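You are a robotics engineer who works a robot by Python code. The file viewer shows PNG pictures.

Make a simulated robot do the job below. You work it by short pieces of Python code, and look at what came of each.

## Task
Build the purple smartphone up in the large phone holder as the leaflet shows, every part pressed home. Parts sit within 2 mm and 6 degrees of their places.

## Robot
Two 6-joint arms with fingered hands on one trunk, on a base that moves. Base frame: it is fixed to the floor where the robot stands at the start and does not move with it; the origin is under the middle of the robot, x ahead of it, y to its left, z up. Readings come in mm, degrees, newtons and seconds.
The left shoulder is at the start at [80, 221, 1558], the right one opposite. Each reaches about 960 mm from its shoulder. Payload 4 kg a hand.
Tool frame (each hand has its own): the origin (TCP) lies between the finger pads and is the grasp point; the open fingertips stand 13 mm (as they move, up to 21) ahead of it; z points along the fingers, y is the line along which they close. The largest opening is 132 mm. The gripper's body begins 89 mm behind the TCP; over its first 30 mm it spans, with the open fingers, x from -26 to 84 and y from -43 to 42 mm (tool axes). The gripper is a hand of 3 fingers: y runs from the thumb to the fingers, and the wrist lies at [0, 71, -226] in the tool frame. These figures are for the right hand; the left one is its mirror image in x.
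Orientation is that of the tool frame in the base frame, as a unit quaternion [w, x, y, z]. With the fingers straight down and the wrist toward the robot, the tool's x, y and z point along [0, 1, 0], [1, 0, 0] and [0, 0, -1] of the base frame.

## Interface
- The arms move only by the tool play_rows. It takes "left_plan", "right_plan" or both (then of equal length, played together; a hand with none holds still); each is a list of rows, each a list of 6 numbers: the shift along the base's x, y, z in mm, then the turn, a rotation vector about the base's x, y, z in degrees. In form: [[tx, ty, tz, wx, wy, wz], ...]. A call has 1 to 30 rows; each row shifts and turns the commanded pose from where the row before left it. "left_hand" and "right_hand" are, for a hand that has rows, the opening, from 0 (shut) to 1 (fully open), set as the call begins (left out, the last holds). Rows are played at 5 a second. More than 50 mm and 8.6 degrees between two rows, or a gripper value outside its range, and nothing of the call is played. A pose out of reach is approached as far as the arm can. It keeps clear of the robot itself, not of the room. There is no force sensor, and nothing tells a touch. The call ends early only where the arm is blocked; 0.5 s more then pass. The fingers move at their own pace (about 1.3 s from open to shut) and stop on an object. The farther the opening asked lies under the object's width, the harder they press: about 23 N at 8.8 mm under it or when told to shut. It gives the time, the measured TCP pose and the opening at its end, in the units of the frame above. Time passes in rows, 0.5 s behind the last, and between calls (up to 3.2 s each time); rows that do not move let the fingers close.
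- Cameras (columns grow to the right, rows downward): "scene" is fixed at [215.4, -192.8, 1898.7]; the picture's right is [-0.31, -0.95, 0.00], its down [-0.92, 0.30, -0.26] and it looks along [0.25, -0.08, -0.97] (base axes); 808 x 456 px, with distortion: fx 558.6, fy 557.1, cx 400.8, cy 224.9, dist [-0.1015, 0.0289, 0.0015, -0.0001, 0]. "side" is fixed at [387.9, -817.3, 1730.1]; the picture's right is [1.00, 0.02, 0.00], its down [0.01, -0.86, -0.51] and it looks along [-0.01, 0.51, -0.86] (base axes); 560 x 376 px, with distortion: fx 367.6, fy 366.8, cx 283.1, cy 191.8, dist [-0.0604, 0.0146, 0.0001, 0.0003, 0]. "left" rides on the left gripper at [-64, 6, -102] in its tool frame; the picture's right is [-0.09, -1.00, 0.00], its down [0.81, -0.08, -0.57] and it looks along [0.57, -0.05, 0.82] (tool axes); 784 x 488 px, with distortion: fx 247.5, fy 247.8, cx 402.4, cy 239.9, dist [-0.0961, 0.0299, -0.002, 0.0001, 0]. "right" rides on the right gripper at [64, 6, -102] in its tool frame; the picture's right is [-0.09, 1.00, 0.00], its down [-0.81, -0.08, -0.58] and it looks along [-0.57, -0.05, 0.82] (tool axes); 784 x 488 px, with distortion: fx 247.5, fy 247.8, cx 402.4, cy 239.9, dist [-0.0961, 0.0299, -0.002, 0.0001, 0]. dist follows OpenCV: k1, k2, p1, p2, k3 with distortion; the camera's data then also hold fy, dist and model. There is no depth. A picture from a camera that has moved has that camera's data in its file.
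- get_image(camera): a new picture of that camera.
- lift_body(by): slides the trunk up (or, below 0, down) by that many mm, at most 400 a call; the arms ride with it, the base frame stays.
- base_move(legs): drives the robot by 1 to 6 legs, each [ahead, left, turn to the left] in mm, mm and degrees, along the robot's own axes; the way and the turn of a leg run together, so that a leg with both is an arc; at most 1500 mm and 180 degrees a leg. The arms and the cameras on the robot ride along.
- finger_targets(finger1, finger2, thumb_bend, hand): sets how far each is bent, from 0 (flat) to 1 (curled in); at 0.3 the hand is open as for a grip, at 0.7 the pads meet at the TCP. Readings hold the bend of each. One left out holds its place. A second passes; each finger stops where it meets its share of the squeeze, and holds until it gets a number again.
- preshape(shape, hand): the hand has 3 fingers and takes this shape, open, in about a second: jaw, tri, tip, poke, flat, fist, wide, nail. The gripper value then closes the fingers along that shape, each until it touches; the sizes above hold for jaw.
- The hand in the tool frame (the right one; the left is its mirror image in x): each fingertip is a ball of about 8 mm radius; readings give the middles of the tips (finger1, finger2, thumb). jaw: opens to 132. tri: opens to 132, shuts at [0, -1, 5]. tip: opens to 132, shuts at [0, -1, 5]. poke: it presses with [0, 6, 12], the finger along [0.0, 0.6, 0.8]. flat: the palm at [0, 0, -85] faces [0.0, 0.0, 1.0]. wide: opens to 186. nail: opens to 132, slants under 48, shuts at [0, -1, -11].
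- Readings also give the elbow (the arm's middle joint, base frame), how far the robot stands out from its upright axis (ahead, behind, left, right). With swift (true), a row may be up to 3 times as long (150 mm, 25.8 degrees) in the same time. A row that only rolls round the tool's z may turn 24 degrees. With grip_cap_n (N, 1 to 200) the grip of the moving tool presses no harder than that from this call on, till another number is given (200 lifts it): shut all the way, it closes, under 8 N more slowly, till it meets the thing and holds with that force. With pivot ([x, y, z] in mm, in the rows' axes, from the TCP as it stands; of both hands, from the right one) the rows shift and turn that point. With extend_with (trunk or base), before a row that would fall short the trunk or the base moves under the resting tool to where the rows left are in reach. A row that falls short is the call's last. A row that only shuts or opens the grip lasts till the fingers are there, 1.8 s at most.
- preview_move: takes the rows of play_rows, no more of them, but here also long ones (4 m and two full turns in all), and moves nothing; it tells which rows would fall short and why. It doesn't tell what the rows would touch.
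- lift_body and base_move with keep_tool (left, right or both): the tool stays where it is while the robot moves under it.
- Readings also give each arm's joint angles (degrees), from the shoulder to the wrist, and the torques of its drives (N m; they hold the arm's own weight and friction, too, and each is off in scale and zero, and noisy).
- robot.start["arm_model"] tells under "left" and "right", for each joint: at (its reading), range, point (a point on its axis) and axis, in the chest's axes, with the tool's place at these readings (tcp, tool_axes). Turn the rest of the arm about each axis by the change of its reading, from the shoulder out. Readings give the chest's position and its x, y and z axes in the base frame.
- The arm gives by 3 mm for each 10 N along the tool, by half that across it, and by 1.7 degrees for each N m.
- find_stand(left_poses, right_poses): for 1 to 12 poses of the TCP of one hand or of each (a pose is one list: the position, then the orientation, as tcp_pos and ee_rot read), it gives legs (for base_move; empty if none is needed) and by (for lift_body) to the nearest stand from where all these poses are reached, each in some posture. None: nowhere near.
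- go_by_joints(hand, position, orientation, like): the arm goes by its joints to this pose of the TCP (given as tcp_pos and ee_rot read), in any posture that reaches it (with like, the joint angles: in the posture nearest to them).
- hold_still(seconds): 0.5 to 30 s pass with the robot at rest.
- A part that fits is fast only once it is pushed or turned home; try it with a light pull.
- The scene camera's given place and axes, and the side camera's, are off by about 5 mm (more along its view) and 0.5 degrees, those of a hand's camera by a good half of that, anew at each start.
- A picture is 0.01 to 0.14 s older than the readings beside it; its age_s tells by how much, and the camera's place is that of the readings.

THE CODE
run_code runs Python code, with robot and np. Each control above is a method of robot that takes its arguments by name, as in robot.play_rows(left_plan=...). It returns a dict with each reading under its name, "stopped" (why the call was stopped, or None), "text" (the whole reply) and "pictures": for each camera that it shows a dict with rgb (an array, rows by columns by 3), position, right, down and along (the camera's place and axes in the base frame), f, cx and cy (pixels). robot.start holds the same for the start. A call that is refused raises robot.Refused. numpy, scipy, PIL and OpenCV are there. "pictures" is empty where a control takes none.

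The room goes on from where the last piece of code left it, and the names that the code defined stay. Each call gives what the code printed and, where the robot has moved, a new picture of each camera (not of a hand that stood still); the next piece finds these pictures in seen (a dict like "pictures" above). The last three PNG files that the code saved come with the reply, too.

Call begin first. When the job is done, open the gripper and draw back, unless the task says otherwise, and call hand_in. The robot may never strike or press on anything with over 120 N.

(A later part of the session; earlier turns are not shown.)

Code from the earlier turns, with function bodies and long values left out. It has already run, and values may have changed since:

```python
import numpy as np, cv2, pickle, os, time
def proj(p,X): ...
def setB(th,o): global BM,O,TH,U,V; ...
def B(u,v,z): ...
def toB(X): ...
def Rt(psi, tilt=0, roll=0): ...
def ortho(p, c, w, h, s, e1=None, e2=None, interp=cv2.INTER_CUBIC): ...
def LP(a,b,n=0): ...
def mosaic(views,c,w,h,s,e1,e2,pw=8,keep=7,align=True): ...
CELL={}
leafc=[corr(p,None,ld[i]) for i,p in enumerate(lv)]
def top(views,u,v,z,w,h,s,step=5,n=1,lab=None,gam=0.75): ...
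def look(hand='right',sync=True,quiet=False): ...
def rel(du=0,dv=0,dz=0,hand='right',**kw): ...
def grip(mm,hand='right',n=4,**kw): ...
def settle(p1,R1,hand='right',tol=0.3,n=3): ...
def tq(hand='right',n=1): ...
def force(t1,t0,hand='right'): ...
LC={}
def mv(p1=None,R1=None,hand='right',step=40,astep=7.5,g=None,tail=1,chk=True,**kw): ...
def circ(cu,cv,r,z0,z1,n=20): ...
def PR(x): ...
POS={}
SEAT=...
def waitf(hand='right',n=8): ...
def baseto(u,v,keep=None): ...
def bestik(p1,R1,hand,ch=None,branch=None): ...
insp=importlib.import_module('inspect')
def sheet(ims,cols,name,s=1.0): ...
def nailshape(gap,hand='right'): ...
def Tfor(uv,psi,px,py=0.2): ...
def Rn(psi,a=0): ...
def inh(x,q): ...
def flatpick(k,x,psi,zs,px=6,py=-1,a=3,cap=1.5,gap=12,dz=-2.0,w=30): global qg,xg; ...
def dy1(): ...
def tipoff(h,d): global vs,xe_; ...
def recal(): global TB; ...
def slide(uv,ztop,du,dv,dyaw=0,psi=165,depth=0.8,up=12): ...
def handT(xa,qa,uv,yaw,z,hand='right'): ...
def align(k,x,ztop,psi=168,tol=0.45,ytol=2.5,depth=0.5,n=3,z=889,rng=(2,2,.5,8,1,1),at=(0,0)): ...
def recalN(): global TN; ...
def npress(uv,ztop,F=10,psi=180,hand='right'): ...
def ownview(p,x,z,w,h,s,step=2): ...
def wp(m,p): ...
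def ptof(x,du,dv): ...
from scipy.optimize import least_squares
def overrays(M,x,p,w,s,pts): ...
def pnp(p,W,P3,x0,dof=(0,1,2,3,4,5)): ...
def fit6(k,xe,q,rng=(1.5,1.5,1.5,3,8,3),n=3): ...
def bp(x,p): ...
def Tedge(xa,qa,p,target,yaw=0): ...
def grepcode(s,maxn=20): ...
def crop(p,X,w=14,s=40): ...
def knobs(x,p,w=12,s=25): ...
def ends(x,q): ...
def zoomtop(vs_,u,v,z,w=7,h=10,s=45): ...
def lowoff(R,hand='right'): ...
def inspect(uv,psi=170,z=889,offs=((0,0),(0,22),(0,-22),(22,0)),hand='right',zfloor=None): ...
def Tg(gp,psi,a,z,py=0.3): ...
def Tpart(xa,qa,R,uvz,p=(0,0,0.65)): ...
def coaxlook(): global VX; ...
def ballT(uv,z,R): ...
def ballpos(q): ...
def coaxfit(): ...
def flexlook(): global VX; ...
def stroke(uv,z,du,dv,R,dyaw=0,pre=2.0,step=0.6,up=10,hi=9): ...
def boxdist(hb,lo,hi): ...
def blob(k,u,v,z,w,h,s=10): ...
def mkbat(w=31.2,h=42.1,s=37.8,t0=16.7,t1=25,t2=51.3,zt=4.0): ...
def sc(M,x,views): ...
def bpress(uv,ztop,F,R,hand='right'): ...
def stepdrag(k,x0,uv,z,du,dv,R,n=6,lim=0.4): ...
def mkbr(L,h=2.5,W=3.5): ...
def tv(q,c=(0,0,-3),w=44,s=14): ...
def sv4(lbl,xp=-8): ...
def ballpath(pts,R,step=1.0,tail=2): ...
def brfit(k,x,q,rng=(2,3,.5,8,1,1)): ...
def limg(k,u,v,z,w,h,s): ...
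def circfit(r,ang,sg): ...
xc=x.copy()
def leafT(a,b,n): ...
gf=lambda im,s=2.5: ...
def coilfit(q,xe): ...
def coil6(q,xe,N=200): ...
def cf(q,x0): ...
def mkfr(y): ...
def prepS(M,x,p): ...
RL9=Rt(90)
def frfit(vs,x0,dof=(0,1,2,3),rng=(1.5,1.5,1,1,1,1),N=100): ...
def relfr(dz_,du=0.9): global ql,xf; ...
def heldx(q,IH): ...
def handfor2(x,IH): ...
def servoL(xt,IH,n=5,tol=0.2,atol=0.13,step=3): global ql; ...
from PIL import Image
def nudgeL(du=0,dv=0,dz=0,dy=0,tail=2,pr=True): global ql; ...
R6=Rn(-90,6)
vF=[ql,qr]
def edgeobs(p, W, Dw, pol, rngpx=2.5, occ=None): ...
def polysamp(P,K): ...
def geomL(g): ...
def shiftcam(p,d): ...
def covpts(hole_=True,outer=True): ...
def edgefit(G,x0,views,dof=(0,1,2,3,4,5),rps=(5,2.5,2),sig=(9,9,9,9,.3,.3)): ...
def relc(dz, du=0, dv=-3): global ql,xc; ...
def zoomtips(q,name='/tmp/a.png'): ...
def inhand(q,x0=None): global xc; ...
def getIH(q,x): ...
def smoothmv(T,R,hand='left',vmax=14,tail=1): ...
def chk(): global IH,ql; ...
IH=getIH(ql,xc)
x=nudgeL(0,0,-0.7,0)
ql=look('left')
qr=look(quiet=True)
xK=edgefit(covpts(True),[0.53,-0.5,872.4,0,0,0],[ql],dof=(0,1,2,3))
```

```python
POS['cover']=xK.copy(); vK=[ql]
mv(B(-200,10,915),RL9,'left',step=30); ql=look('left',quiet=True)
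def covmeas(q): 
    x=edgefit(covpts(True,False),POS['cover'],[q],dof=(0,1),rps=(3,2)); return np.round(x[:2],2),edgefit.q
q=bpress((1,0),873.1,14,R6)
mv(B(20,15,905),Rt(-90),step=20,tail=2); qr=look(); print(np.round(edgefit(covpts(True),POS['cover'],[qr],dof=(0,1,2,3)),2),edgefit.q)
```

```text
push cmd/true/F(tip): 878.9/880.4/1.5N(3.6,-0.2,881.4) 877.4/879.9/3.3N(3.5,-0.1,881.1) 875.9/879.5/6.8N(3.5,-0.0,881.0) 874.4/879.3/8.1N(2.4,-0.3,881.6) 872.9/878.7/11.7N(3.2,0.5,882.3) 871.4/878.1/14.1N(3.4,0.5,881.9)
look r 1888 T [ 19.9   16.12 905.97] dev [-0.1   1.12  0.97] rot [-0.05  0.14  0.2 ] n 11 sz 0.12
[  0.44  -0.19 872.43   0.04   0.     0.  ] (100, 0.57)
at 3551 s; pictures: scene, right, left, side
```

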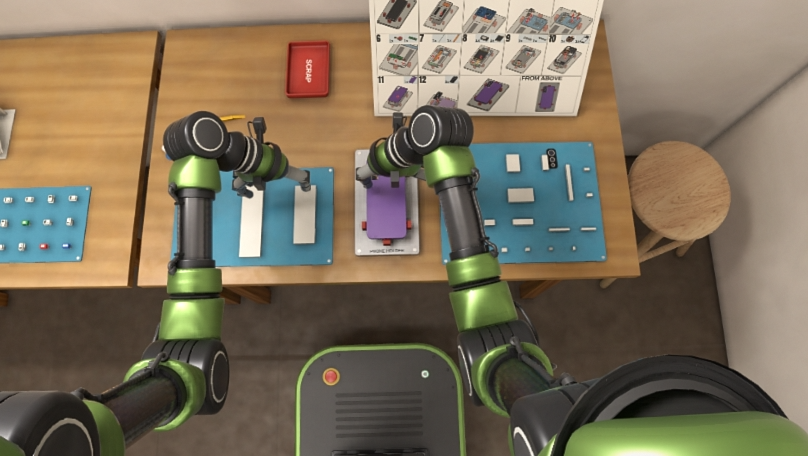

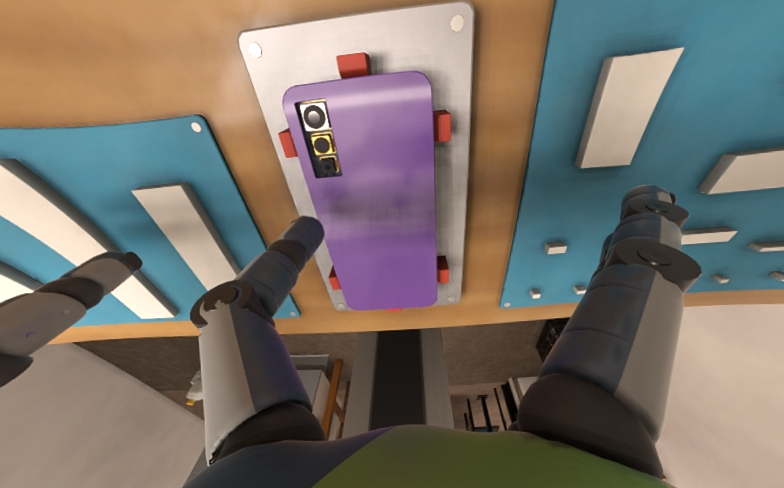

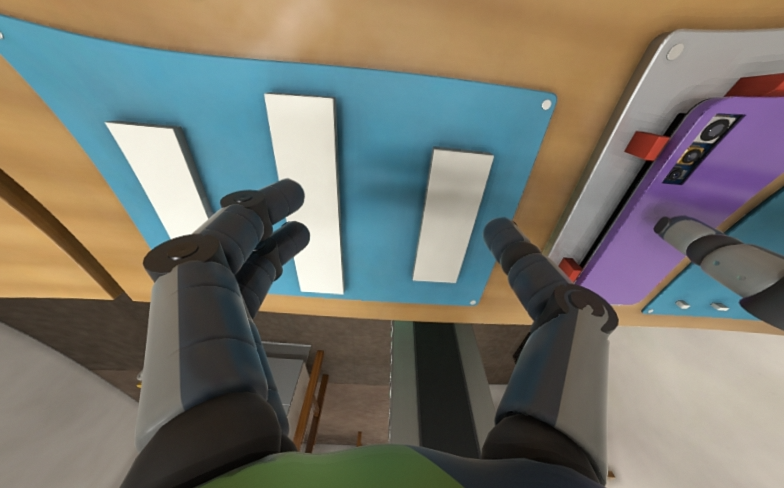

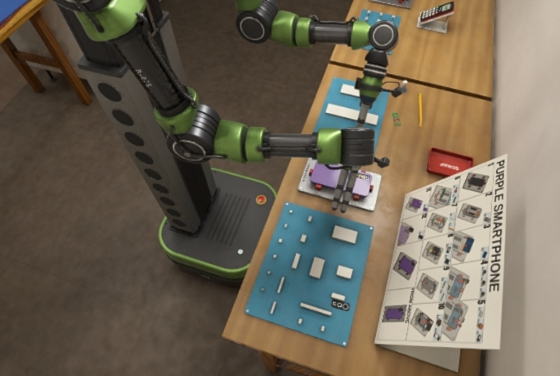

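```python
for uv in [(4,55),(1,-62),(1,0)]:
    q=bpress(uv,873.1,26,R6)
mv(B(20,15,905),Rt(-90),step=20,tail=2); qr=look(); xK=edgefit(covpts(True),POS['cover'],[qr],dof=(0,1,2,3)); print(np.round(xK,2),edgefit.q)
```

```text
push cmd/true/F(tip): 879.4/880.1/1.7N(7.6,55.7,881.4) 877.9/879.8/3.3N(7.6,55.7,881.3) 876.4/879.4/5.3N(7.9,55.8,881.0) 874.9/879.3/8.3N(6.8,55.3,880.5) 873.4/878.8/10.9N(6.3,55.8,881.4) 871.9/878.4/13.4N(5.9,55.8,881.3) 870.4/878.0/16.0N(6.3,55.8,881.1) 868.9/877.6/17.8N(6.2,55.8,881.0) 867.4/877.2/19.9N(6.2,55.8,880.9) 865.9/876.9/22.0N(6.1,55.8,880.8) 864.4/876.5/24.4N(6.5,55.9,880.7) 862.9/875.9/27.6N(6.7,55.9,880.3)
push cmd/true/F(tip): 879.1/879.9/1.6N(3.8,-61.9,882.1) 877.6/879.8/3.8N(3.9,-61.8,882.1) 876.1/879.1/5.9N(4.0,-62.1,881.6) 874.6/878.9/8.6N(4.1,-61.9,881.5) 873.1/878.2/12.6N(3.1,-61.8,882.5) 871.6/878.0/14.0N(2.9,-61.9,881.9) 870.1/877.6/14.9N(3.0,-61.9,881.8) 868.6/877.3/19.6N(2.5,-62.0,881.7) 867.1/876.8/20.7N(3.0,-62.1,881.4) 865.6/876.3/23.8N(3.1,-62.3,881.1) 864.1/875.9/26.0N(3.1,-62.4,880.8)
push cmd/true/F(tip): 879.0/880.3/1.2N(3.7,0.5,882.4) 877.5/879.8/3.3N(3.5,0.6,882.0) 876.0/879.3/7.4N(3.6,0.7,881.9) 874.5/879.1/9.9N(4.0,0.7,881.9) 873.0/878.3/12.3N(3.0,-0.0,882.2) 871.5/878.1/14.7N(2.9,-0.0,882.2) 870.0/877.3/17.3N(3.1,0.1,881.8) 868.5/877.2/19.1N(2.7,0.1,881.8) 867.0/876.5/21.1N(3.4,0.1,881.4) 865.5/876.3/23.1N(3.6,-0.1,881.4) 864.0/875.9/27.0N(4.0,-0.1,881.2)
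look r 1932 T [ 19.58  15.11 905.32] dev [-0.42  0.11  0.32] rot [-0.07  0.07 -0.05] n 10 sz 0.12
[  0.45  -0.22 872.32  -0.09   0.     0.  ] (105, 0.61)
at 3591 s; pictures: scene, side
```

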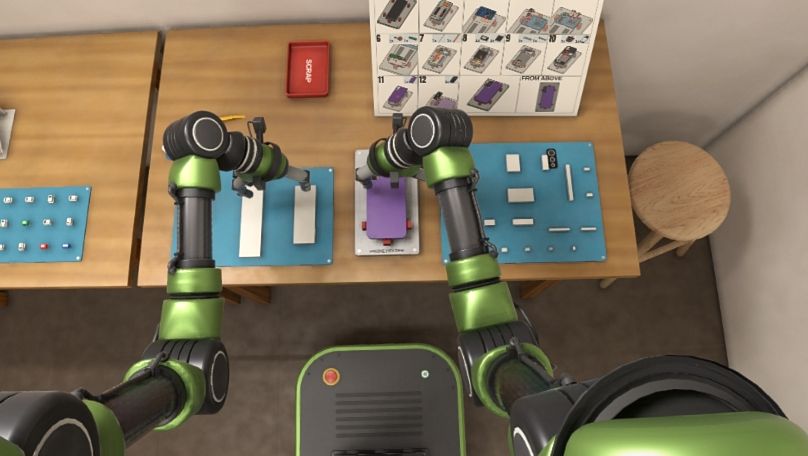

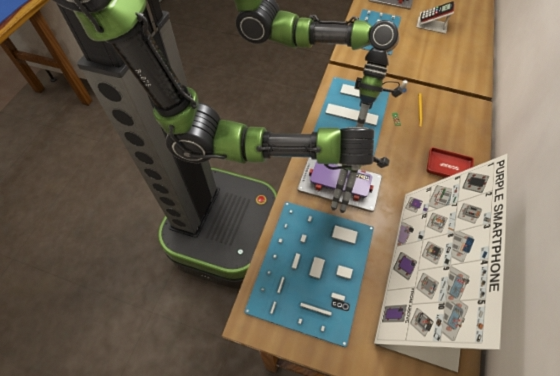

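```python
POS['cover']=xK.copy()
def covdrag(uv,z,du,dv,R,n=6,lim=0.6):
    mv(ballT(uv,z+9,R),R,step=25,tail=1); look(quiet=True); mv(ballT(uv,z+4,R),R,step=4,tail=2); look(quiet=True); mv(ballT(uv,z+4,R),R,tail=1); look(quiet=True); t0=tq()
    mv(ballT(uv,z,R),R,step=0.7,tail=2); q=look(sync=False,quiet=True); xs=edgefit(covpts(True),POS['cover'],[q],dof=(0,1,3),rps=(3,2)); print(ballpos(q),np.round(xs[:4],2),np.round(force(tq(),t0),1))
    for i in range(n):
        rel(du,dv,0,step=0.5,tail=1,chk=False); q=look(sync=False,quiet=True); x_=edgefit(covpts(True),xs,[q],dof=(0,1,3),rps=(3,2)); print(ballpos(q),np.round(x_[:4],2),edgefit.q,np.round(force(tq(),t0),1))
        if np.abs(x_[:2]-xs[:2]).max()>lim: print('MOVES'); break
    rel(dz=10,step=3,tail=0,chk=False)
covdrag((-4,12),871.2,0,1.0,R6,n=7)
```

```text
[ -3.97  11.6  873.36] [  0.47  -0.19 872.32   0.29] [ 0.9 -0.4  4.4]
[ -3.58  11.67 873.33] [  0.54  -0.21 872.32   0.28] (87, 0.86) [ 0.5 -2.   4.9]
[ -3.36  11.91 873.34] [  0.57  -0.27 872.32   0.36] (83, 0.85) [ 0.4 -2.5  5.4]
[ -3.48  13.07 873.12] [  0.46  -0.19 872.32   0.24] (82, 0.8) [ 0.4 -3.1  5.9]
[ -3.55  14.14 873.02] [  0.53  -0.14 872.32   0.23] (85, 0.83) [ 0.  -3.   5.2]
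[ -3.56  14.22 873.06] [  0.46  -0.14 872.32   0.25] (84, 0.81) [ 0.1 -3.1  5.5]
[ -3.63  15.29 873.03] [  0.5   -0.19 872.32   0.2 ] (89, 0.79) [ 0.  -2.5  3.7]
[ -3.76  16.44 873.07] [  0.52  -0.19 872.32   0.25] (87, 0.84) [-0.  -2.8  4.7]
at 3603 s; pictures: scene, right, side
```

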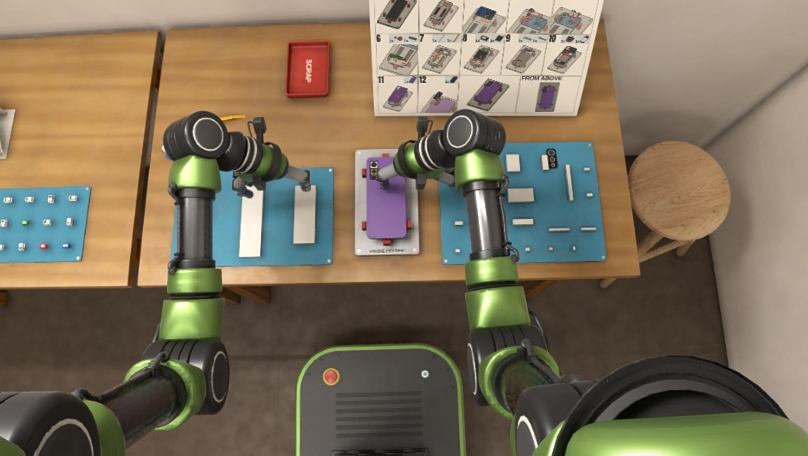

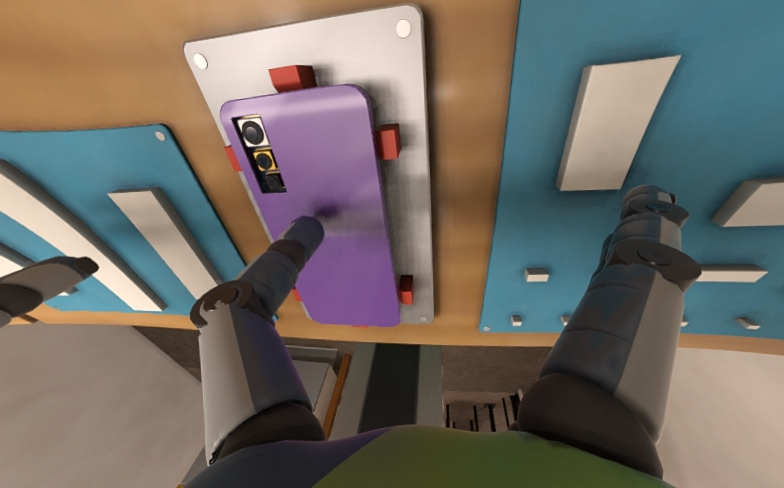

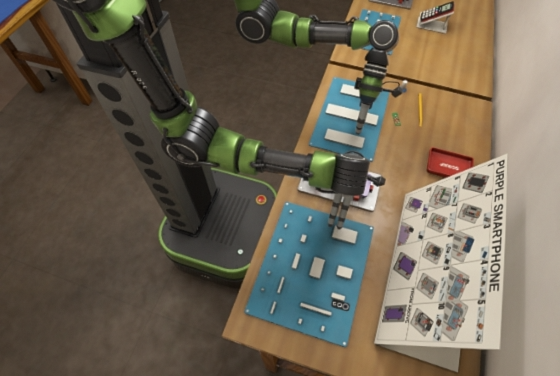

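```python
rel(0,0,12,step=8); mv(B(165,-10,905),Rt(-90),step=30); qr=look(quiet=True)
xs=np.array([0.5,-0.2,872.35,0,0,0]); T=B(0.3,-2.4,873.05+6.3)
mv(T+[0,0,28],RL9,'left',step=30,tail=2); ql=look('left',quiet=True); grip(82,'left',n=4)
mv(T+[0,0,8],RL9,'left',step=8,tail=2); ql=look('left',quiet=True)
q=settle(T,RL9,'left',tol=0.45)
grip(0,'left',n=10,grip_cap_n=2); waitf('left')
ql=look('left',quiet=True); inhand(ql,xs); t0L=tq('left')
for i in range(3):
    rel(0,0,1.0,'left',step=0.5,tail=2); ql=look('left',sync=False,quiet=True); inhand(ql); print('   ',np.round(toB(ql['T']),2),np.round(force(tq('left'),t0L,'left'),1))
    if xc[2]>873.4: break
```

```text
settle l 1948 T [  0.35  -2.63 879.38] err [ 0.05 -0.23  0.03] rot [ 0.26 -0.18 -0.07] n 7 it 1
jaw 72.4 [[-12.8, 43.8, 5.1], [11.8, 43.7, 5.4], [0.1, -45.5, 4.1]] [0.48, 0.48, 0.48]
t 3615.4 cover [  0.48  -0.17 872.34  -0.09  -0.02  -0.1 ] tcp [-0.57 -2.49  5.92] rot [ 0.27 -0.1   0.51] tipz [1.2 0.7 2.2] 72.4 (80, 0.58)
t 3616.3 cover [  0.48  -0.16 872.32  -0.08  -0.03  -0.11] tcp [-0.56 -2.49  5.94] rot [ 0.28 -0.08  0.52] tipz [1.2 0.8 2.3] 72.4 (82, 0.58)
    [ -0.1   -2.64 878.96] [ 0.3 -0.1 -0.8]
t 3617.2 cover [  0.57  -0.24 872.33  -0.11  -0.08  -0.06] tcp [-0.48 -2.54  6.92] rot [ 0.28 -0.01  0.53] tipz [2.2 1.8 3.2] 71.9 (81, 0.6)
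    [  0.08  -2.76 879.95] [-0.3 -0.1 -1. ]
t 3618.3 cover [  0.53  -0.2  872.34  -0.11  -0.09  -0.19] tcp [-0.16 -2.59  8.01] rot [0.29 0.03 0.52] tipz [3.4 2.9 4.6] 71.8 (83, 0.6)
    [  0.34  -2.78 881.05] [ 0.4  0.4 -2.1]
at 3618 s; pictures: scene, right, left, side
```

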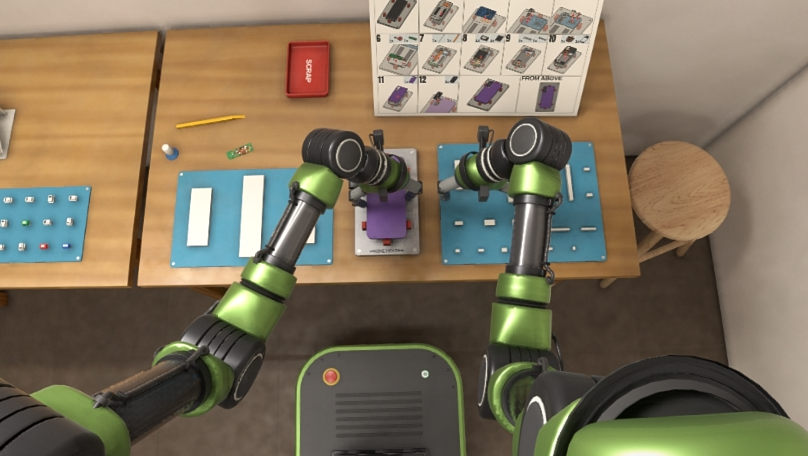

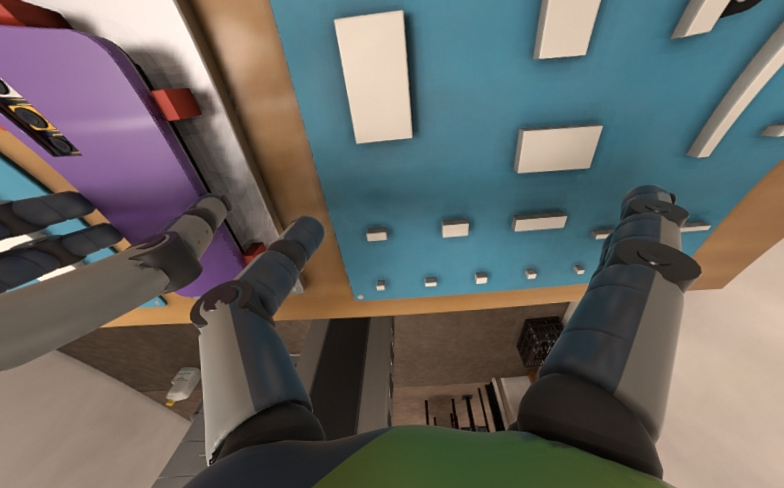

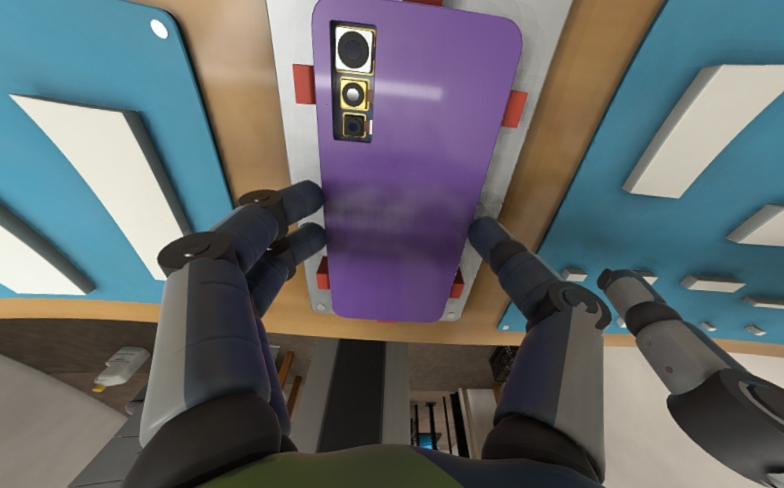

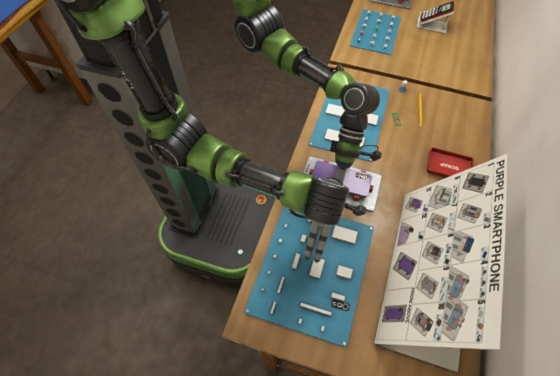

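```python
grip(90,'left',n=6,grip_cap_n=20); waitf('left')
rel(0,8,32,'left',step=8,tail=2); ql=look('left'); vK=[ql]
xK=edgefit(covpts(True),xs,[ql],dof=(0,1,2,3)); print(np.round(xK,2),edgefit.q); POS['cover']=xK.copy()
mv(B(-190,10,915),RL9,'left',step=30); ql=look('left',quiet=True)
print(grepcode("LP(310,52)")[-1500:] if isinstance(grepcode("LP(310,52)"),str) else '')
```

```text
jaw 89.9 [[-12.4, 52.2, 5.4], [12.0, 52.8, 5.2], [-0.1, -53.9, 4.5]] [0.43, 0.43, 0.43]
look l 1953 T [  0.88   5.02 913.07] dev [ 0.99 -0.33 -0.89] rot [-0.03  0.11 -0.02] n 12 sz 0.12
[  0.55  -0.22 872.1   -0.14   0.     0.  ] (98, 0.56)
at 3625 s; pictures: scene, left, side
```

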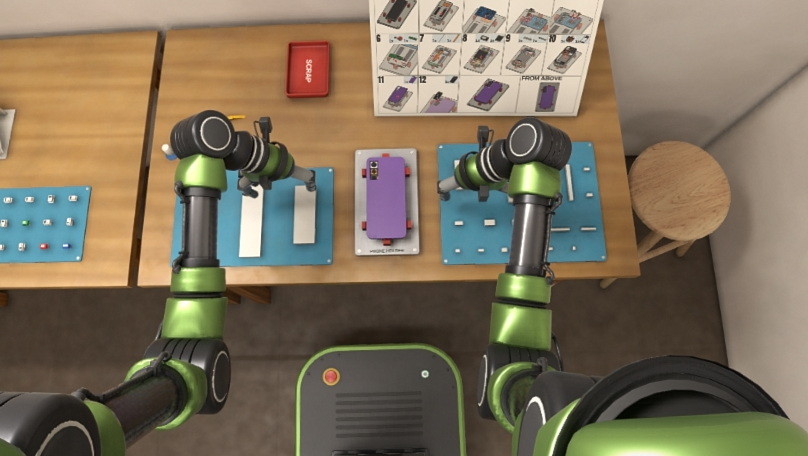

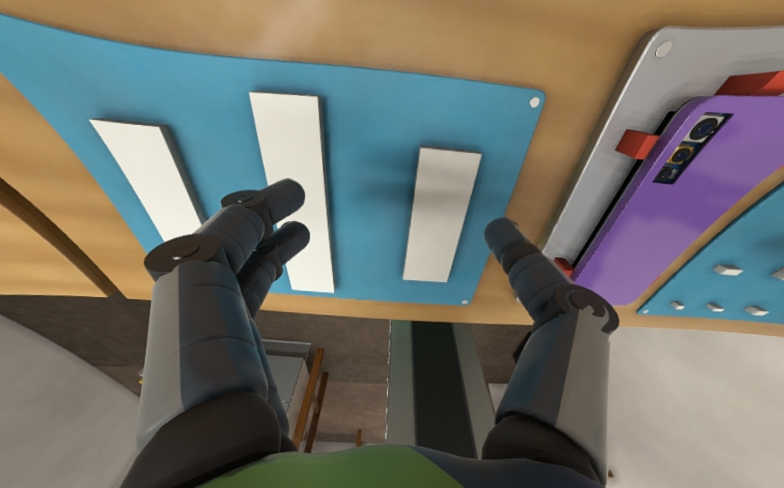

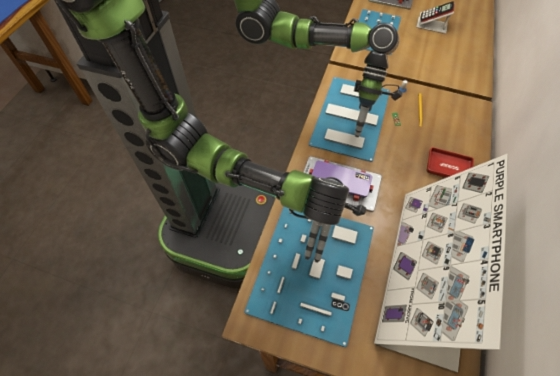

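```python
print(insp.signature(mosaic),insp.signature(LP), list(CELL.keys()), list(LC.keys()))
grepcode("LP(310")
```

```text
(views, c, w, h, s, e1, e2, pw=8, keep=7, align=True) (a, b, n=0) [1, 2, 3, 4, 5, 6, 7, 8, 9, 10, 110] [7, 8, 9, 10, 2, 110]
at 3625 s; pictures: none, as the robot has not moved
```

```python
e1=LP(1,0)-LP(0,0); e2=LP(0,1)-LP(0,0)
def mos(a,b,w,h,s):
    r=mosaic(leafc,LP(a,b),w,h,s,e1,e2); r=r[0] if isinstance(r,tuple) else r
    return np.clip(r,0,255).astype(np.uint8)
Image.fromarray(mos(110,52,210,110,8)).save('/tmp/a.png'); Image.fromarray(mos(310,52,210,110,8)).save('/tmp/b.png')
```

```text
at 3625 s; pictures: a.png, b.png
```

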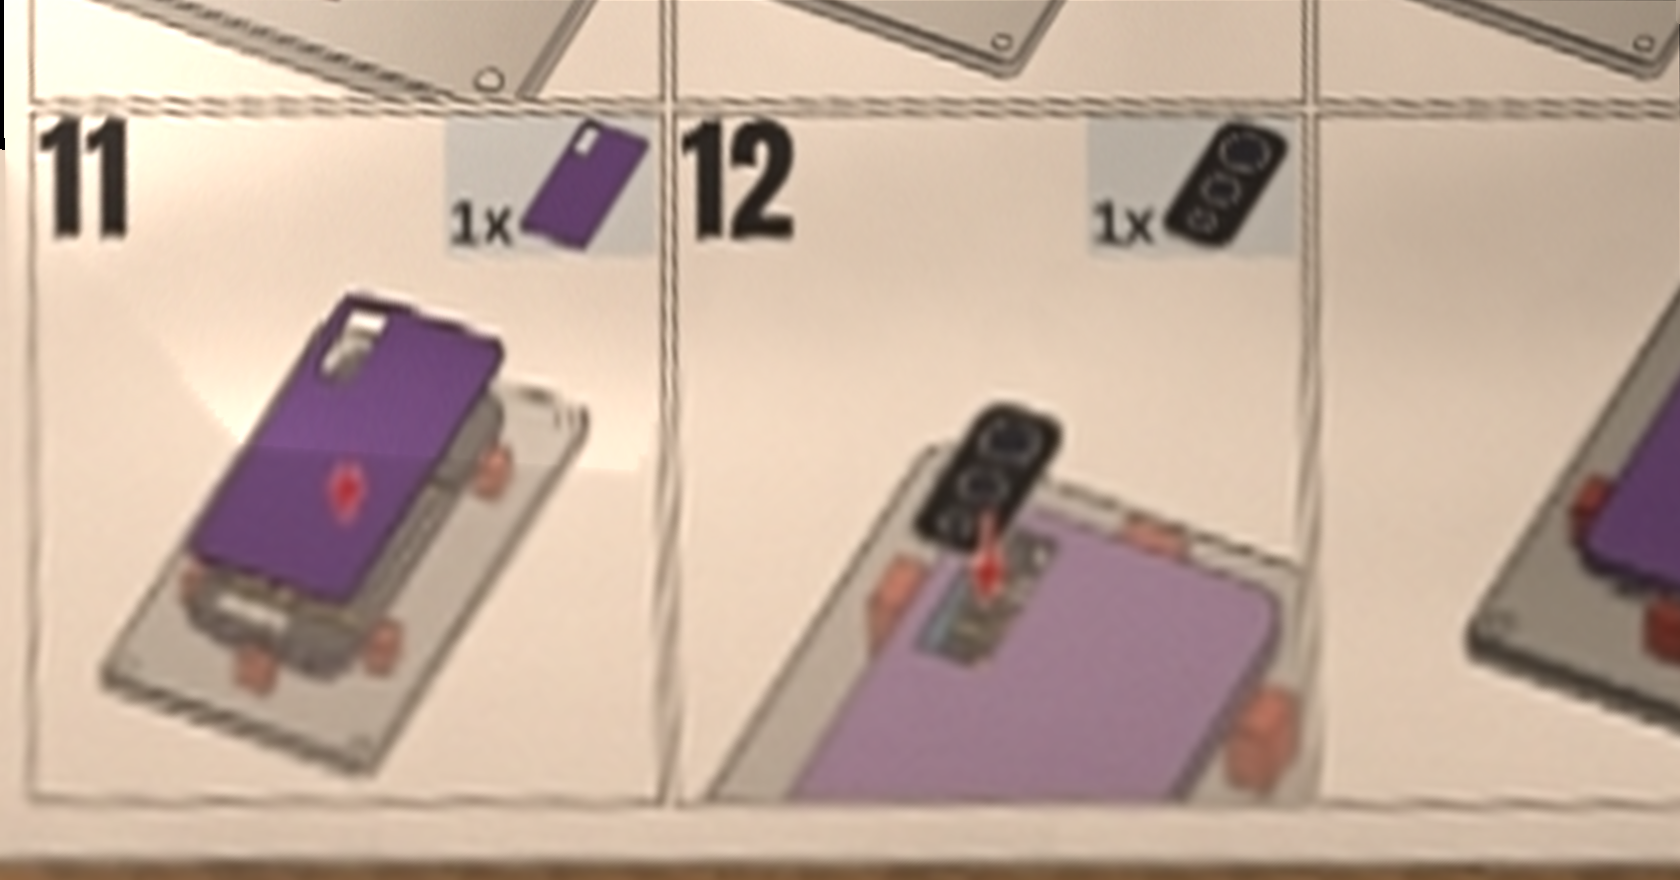

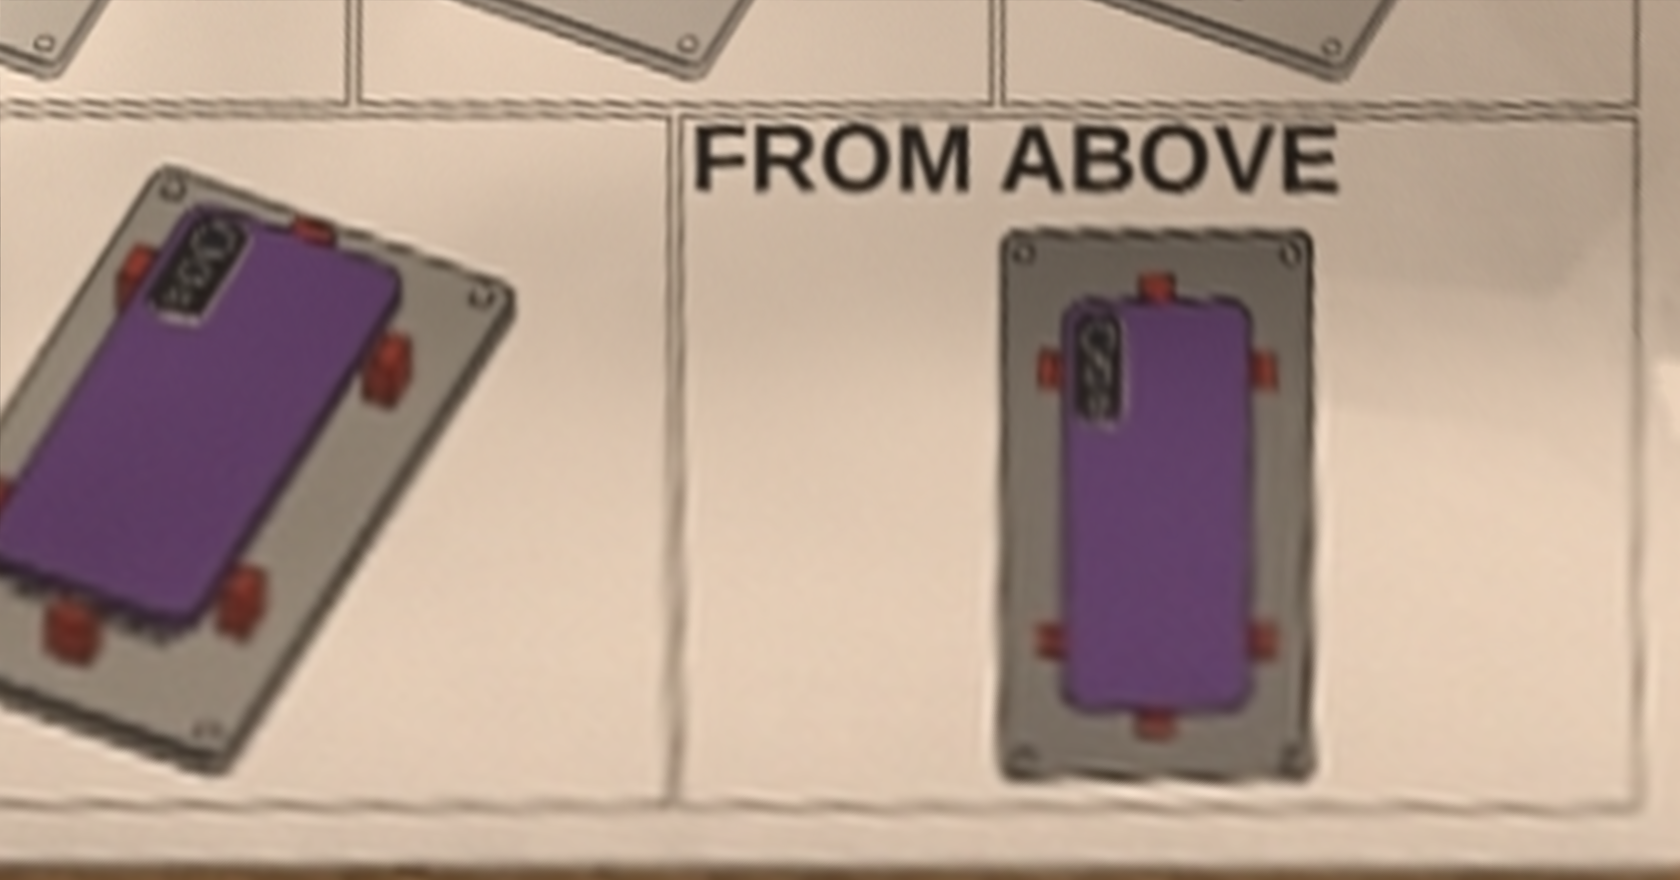

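```python
rel(0,0,10,step=10); nailshape(26)
baseto(210,-479,keep='both')
qr=look(); ql=look('left')
for p_ in [B(336,83,850),B(-22,55,876)]:
    for psi in (-90,180,-135):
        b=bestik(p_,Rt(psi),'right'); print(np.round(toB(p_)),psi,None if b is None else (np.round(b[0]),np.round(b[1],1)))
```

```text
nail 25.9 [[11.7, 21.2, -10.8], [-12.0, 20.9, -10.8], [-0.1, -22.3, -11.2]] [0.68, 0.67, 0.48]
chest [ 202.96 -476.68 1491.5 ]
look r 1955 T [158.7  -10.35 914.61] dev [-0.19 -0.45  0.83] rot [-0.01  0.08 -0.02] n 5 sz 0.17
look l 1956 T [-197.8     9.74  915.4 ] dev [ 0.35 -0.43  0.13] rot [-0.02  0.07 -0.  ] n 4 sz 0.26
[336.  83. 850.] -90 (array([ -1.,  17.,   0.,  68.,  40., -85.,  88.]), np.float64(30.0))
[336.  83. 850.] 180 (array([ -11.,    6.,    0.,   82.,  -10.,  -49., -164.]), np.float64(7.5))
[336.  83. 850.] -135 (array([ -4.,   8.,   0.,  79.,  29., -59., 131.]), np.float64(41.2))
[-22.  55. 876.] -90 (array([-39.,  39.,   0.,  37.,  38., -54., 113.]), np.float64(34.9))
[-22.  55. 876.] 180 (array([ -49.,   38.,    0.,   38.,  -37.,  -54., -114.]), np.float64(35.6))
[-22.  55. 876.] -135 (array([-44.,  32.,   0.,  49.,   1., -41., 179.]), np.float64(-6.9))
at 3636 s; pictures: scene, right, left, side
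```

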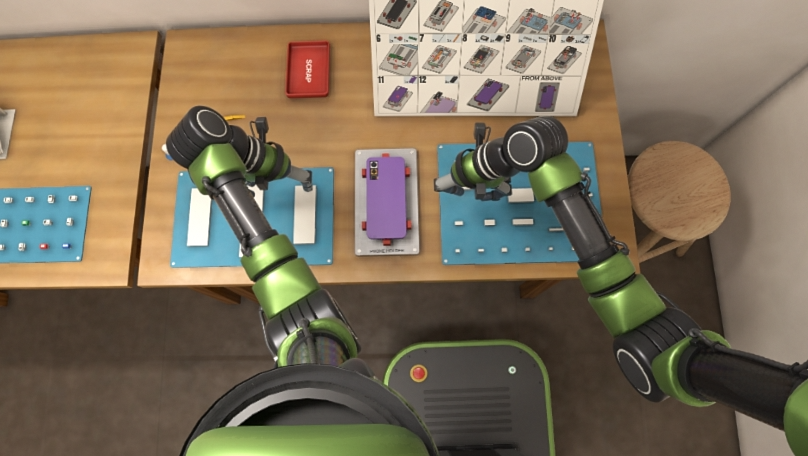

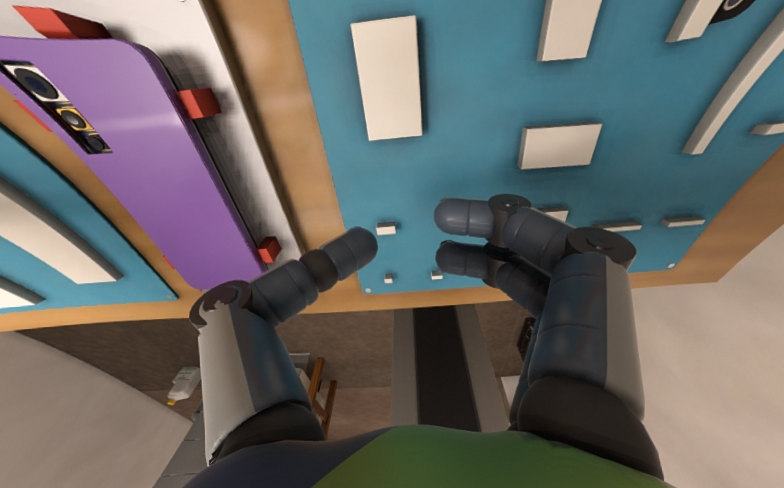

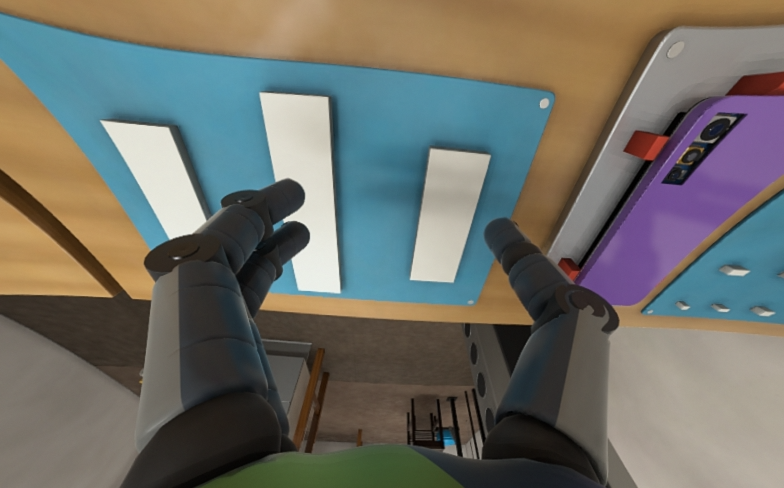

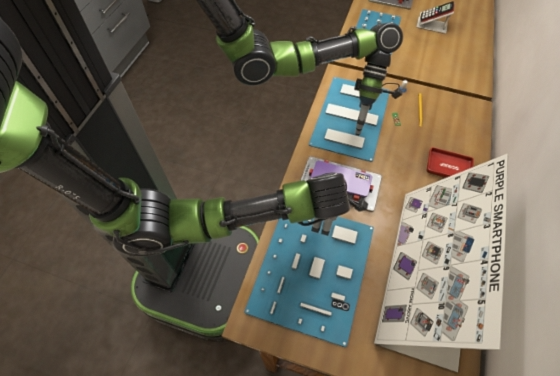

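```python
vL=[]
for (u,v,z) in [(335,60,885),(335,75,866),(365,70,866),(310,60,866)]:
    mv(B(u,v,z),Rt(-90),step=30,tail=2); vL.append(look())
sheet([top(p,340,80,846,90,90,8,step=5) for p in vL],2,'/tmp/a.png')
```

```text
look r 1957 T [333.98  59.12 884.16] dev [-1.02 -0.88 -0.84] rot [-0.06 -0.03  0.25] n 2 sz 0.31
look r 1958 T [335.69  76.33 867.46] dev [0.69 1.33 1.46] rot [-0.13 -0.08 -0.24] n 0 sz 0.50
look r 1959 T [365.71  68.45 865.57] dev [ 0.71 -1.55 -0.43] rot [-0.23 -0.04 -0.27] n 1 sz 0.51
look r 1960 T [308.76  59.97 866.29] dev [-1.24 -0.03  0.29] rot [ 0.41 -0.17  0.19] n 1 sz 0.43
at 3641 s; pictures: scene, right, side, a.png
```

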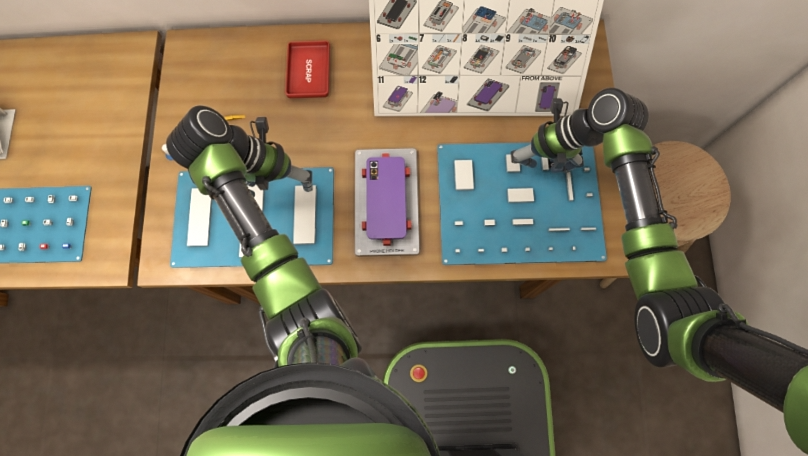

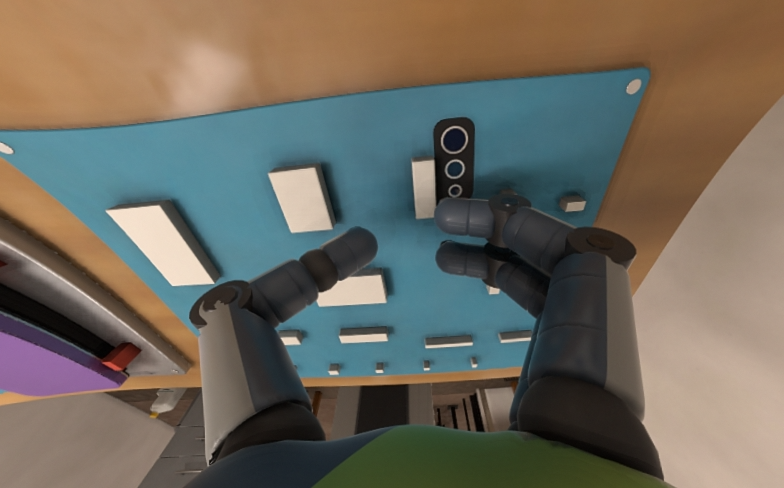

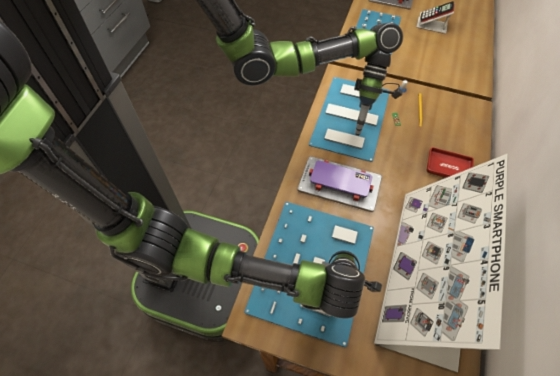

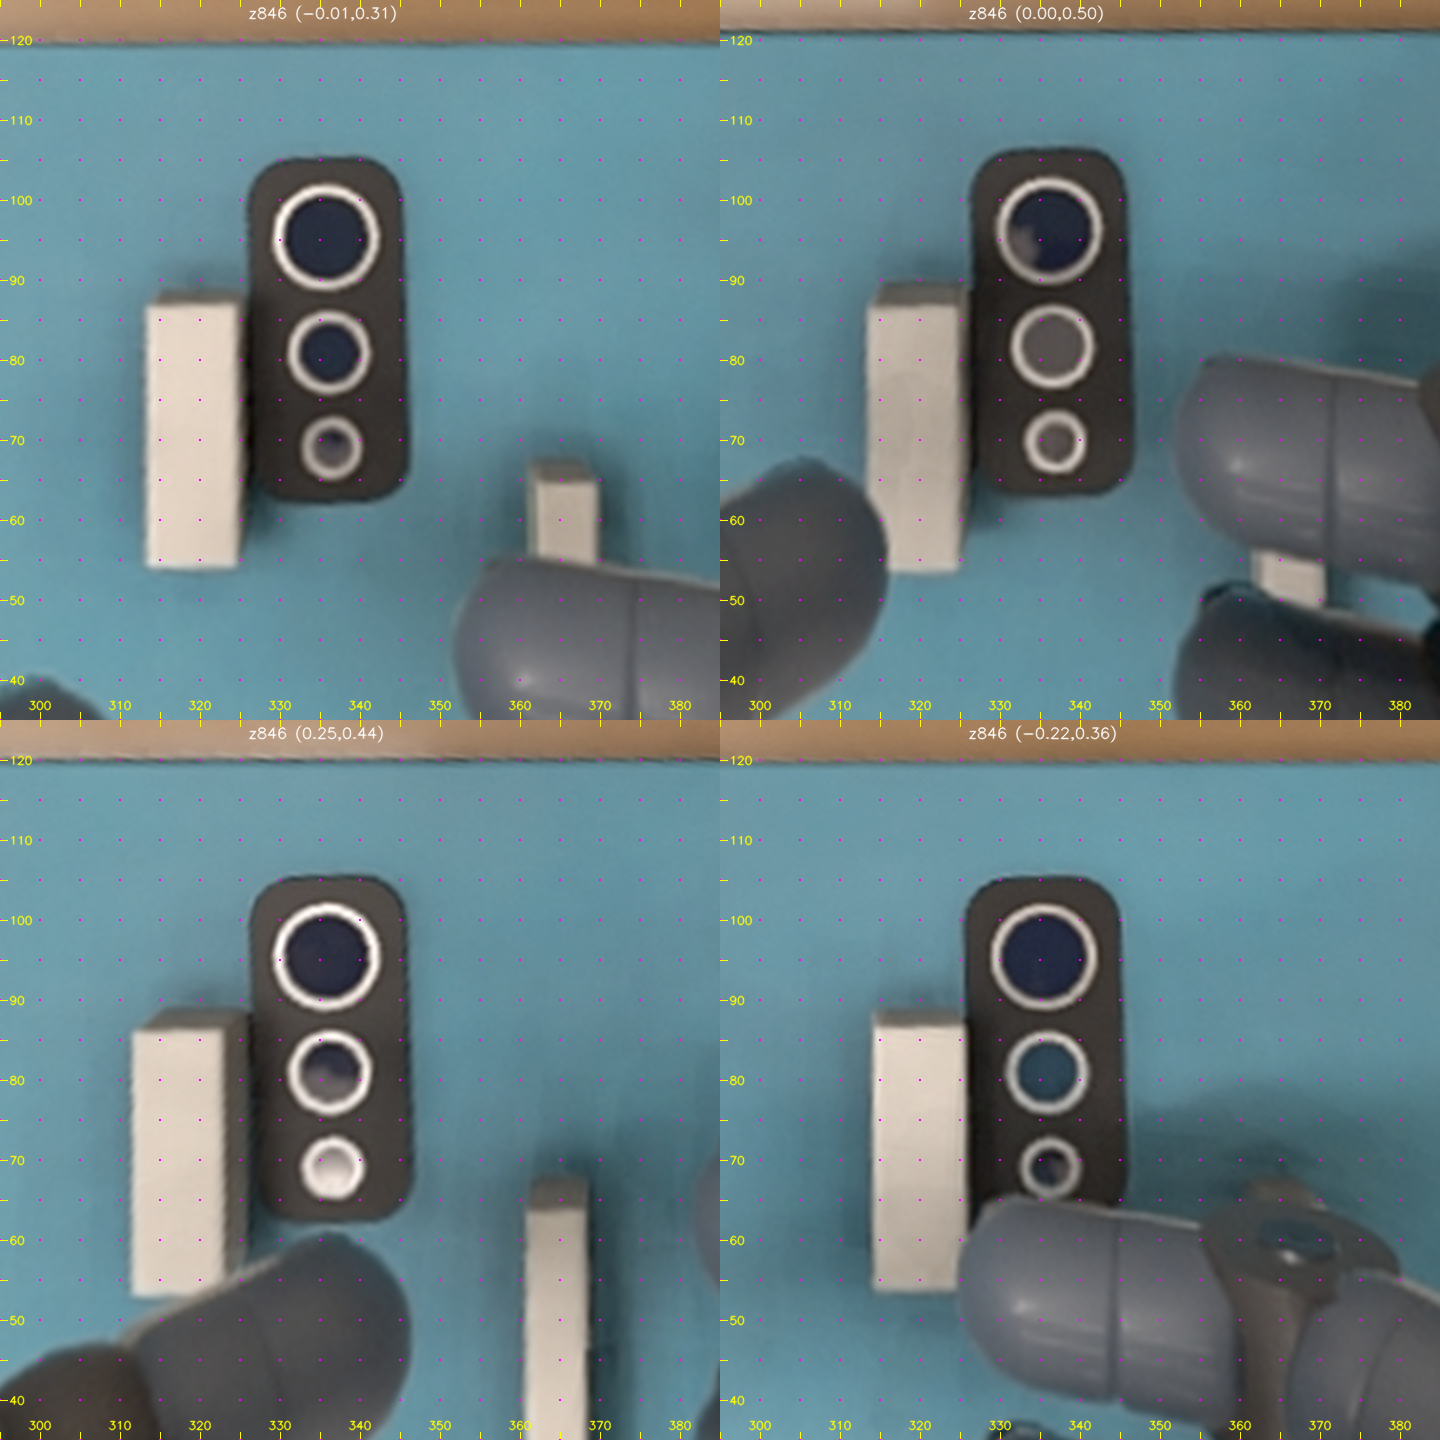

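```python
print({k:np.round(v[:3],1).tolist() for k,v in SEAT.items() if 'cam' in k}); print({k:np.round(v[:4],1).tolist() for k,v in POS.items() if 'cam' in k})
def lenspts(g,outer=True,rings=True):
    w,h,r,t,tr,v1,v2,v3,r1,r2,r3=g; out=[]
    P=[];Dd=[]
    for s in np.linspace(-1,1,14): P+=[(w/2,s*(h/2-5.5)),(-w/2,s*(h/2-5.5))]; Dd+=[(0,1),(0,-1)]
    for s in np.linspace(-1,1,5): P+=[(s*(w/2-5.5),h/2),(s*(w/2-5.5),-h/2)]; Dd+=[(-1,0),(1,0)]
    for sx,sy,a0 in ((1,1,0),(-1,1,90),(-1,-1,180),(1,-1,270)):
        for a in np.radians(a0+np.array([22,45,68])): P.append((sx*(w/2-r)+r*np.cos(a),sy*(h/2-r)+r*np.sin(a))); Dd.append((-np.sin(a),np.cos(a)))
    if outer: out.append((np.c_[np.array(P),np.full(len(P),t)],np.c_[np.array(Dd,float),np.zeros(len(P))],np.array([-.45,-.55,-.7])))
    if rings:
        P=[];Dd=[]
        for vv,rr,n in ((v1,r1,24),(v2,r2,18),(v3,r3,14)):
            for a in np.linspace(0,2*np.pi,n,endpoint=False): P.append((rr*np.cos(a),vv+rr*np.sin(a))); Dd.append((-np.sin(a),np.cos(a)))
        out.append((np.c_[np.array(P),np.full(len(P),tr)],np.c_[np.array(Dd,float),np.zeros(len(P))],np.array([.58,.58,.58])))
    return out
gl=np.array([19.6,43.2,5,1.5,1.8,11.6,-2.7,-14.7,6.7,5.2,3.9]); xs_=[edgefit(lenspts(gl),[336.1,83.7,844.2,1.5,0,0],[p],dof=(0,1,3),rps=(3,2)) for p in vL]
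for it in range(2):
    OB=[[edgeobs(p,P@PR(x).T+B(*x[:3]),Dd@PR(x).T,pol,2,p['occ']) for P,Dd,pol in lenspts(gl)] for p,x in zip(vL,xs_)]
    def f(y):
        g_=y[:11]; r=[[(g_[3]-1.5)/.3,(g_[4]-1.8)/.5]]
        for i,(p,ob) in enumerate(zip(vL,OB)):
            x=np.r_[y[11+3*i:13+3*i],844.2,y[13+3*i],0,0]
            for (P,Dd,pol),(ok,tg,n) in zip(lenspts(g_),ob):
                e=((proj(p,P[ok]@PR(x).T+B(*x[:3]))-tg[ok])*n[ok]).sum(1)/0.3; r.append(np.sign(e)*np.sqrt(np.log1p(e*e)))
        return np.concatenate(r)
    so=least_squares(f,np.r_[gl,np.array(xs_)[:,[0,1,3]].ravel()]); gl=so.x[:11]; xs_=[np.r_[a[:2],844.2,a[2],0,0] for a in so.x[11:].reshape(-1,3)]
print(np.round(gl,2),np.round(np.array(xs_)[:,[0,1,3]],2),np.sqrt(np.mean(so.fun**2)))
```

```text
{'cam1': [-22.2, 66.7, 867.9], 'cam2': [-22.2, 52.2, 867.8], 'cam3': [-22.2, 40.3, 867.8], 'fcam': [24.5, 71.5, 867.9]}
{'cam3': [314.8, -104.7, 851.9, 0.0], 'cam2': [275.9, -88.2, 844.2, 88.7], 'cam1': [243.0, -91.0, 844.2, -10.0], 'fcam': [359.6, -104.8, 851.9, -0.1]}
[ 19.94  43.75   6.21   1.4    2.42  11.95  -2.41 -14.29   6.57   5.12   3.72] [[336.08  83.49   1.57]
 [336.56  84.43   1.7 ]
 [336.38  83.64   1.58]
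 [335.73  83.54   1.55]] 0.4641503897419995
at 3641 s; pictures: none, as the robot has not moved
```

```python
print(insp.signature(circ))
GL=lenspts(gl); xL=np.array([336.1,83.6,844.2,1.6,0,0]); SEAT['lens']=np.array([-22.3,54.7,873.05,0,0,0])
def lensfit(q,x0,dof=(0,1,3),rps=(5,2.5,2),sig=(9,9,9,9,4,4)): return edgefit(GL,x0,q if isinstance(q,list) else [q],dof=dof,rps=rps,sig=sig)
def drawG(G,x,p,w=60,s=10,extra=None,c=None):
    c=B(*x[:3])+[0,0,1.5] if c is None else c; d=c-p['position']; L=np.linalg.norm(d); d/=L; e1=U-d*(U@d); e1/=np.linalg.norm(e1); e2=np.cross(-d,e1)
    im=np.ascontiguousarray((255*(np.clip(ortho(p,c,w,w,s,e1,e2),0,255)/255)**0.65).astype(np.uint8)); n=im.shape[0]
    for xx,col in ((x,(0,255,0)),(extra,(255,0,255))):
        if xx is None: continue
        W=np.vstack([g[0] for g in G])@PR(xx).T+B(*xx[:3]); r=W-p['position']; r=r/(r@d)[:,None]*L+p['position']-c
        for a,b in zip(r@e1,r@e2): cv2.circle(im,(int(round(a*s+(n-1)/2)),int(round(-b*s+(n-1)/2))),1,col,-1)
    return im
RG=Rn(-90+1.0,2)
print(np.round(Rt(-90+1.0)[:,1]@BM,3))
def Tl(x,z,px=-14.0,py=-1): 
    T=Tfor(x,-90+1.0,px,py); T[2]=z; return T
mv(Tl(xL,866),RG,step=20,tail=2); q=look(); x=lensfit(q,xL); print(np.round(x,2),edgefit.q)
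mv(Tl(x,855),RG,step=6,tail=2); q=look(); x=lensfit(q,xL,dof=(0,1,2,3)); print(np.round(x,2),edgefit.q,inh(x,q))
sheet([drawG(GL,x,q,80,10)],1,'/tmp/a.png')
```

```text
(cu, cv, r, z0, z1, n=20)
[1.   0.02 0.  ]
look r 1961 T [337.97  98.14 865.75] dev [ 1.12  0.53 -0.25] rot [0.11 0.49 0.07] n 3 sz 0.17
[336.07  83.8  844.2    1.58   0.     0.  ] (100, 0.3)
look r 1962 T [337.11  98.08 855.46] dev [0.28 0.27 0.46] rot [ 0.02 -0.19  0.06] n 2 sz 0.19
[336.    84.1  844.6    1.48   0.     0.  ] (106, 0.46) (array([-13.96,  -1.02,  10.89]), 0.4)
at 3643 s; pictures: scene, right, side, a.png
```

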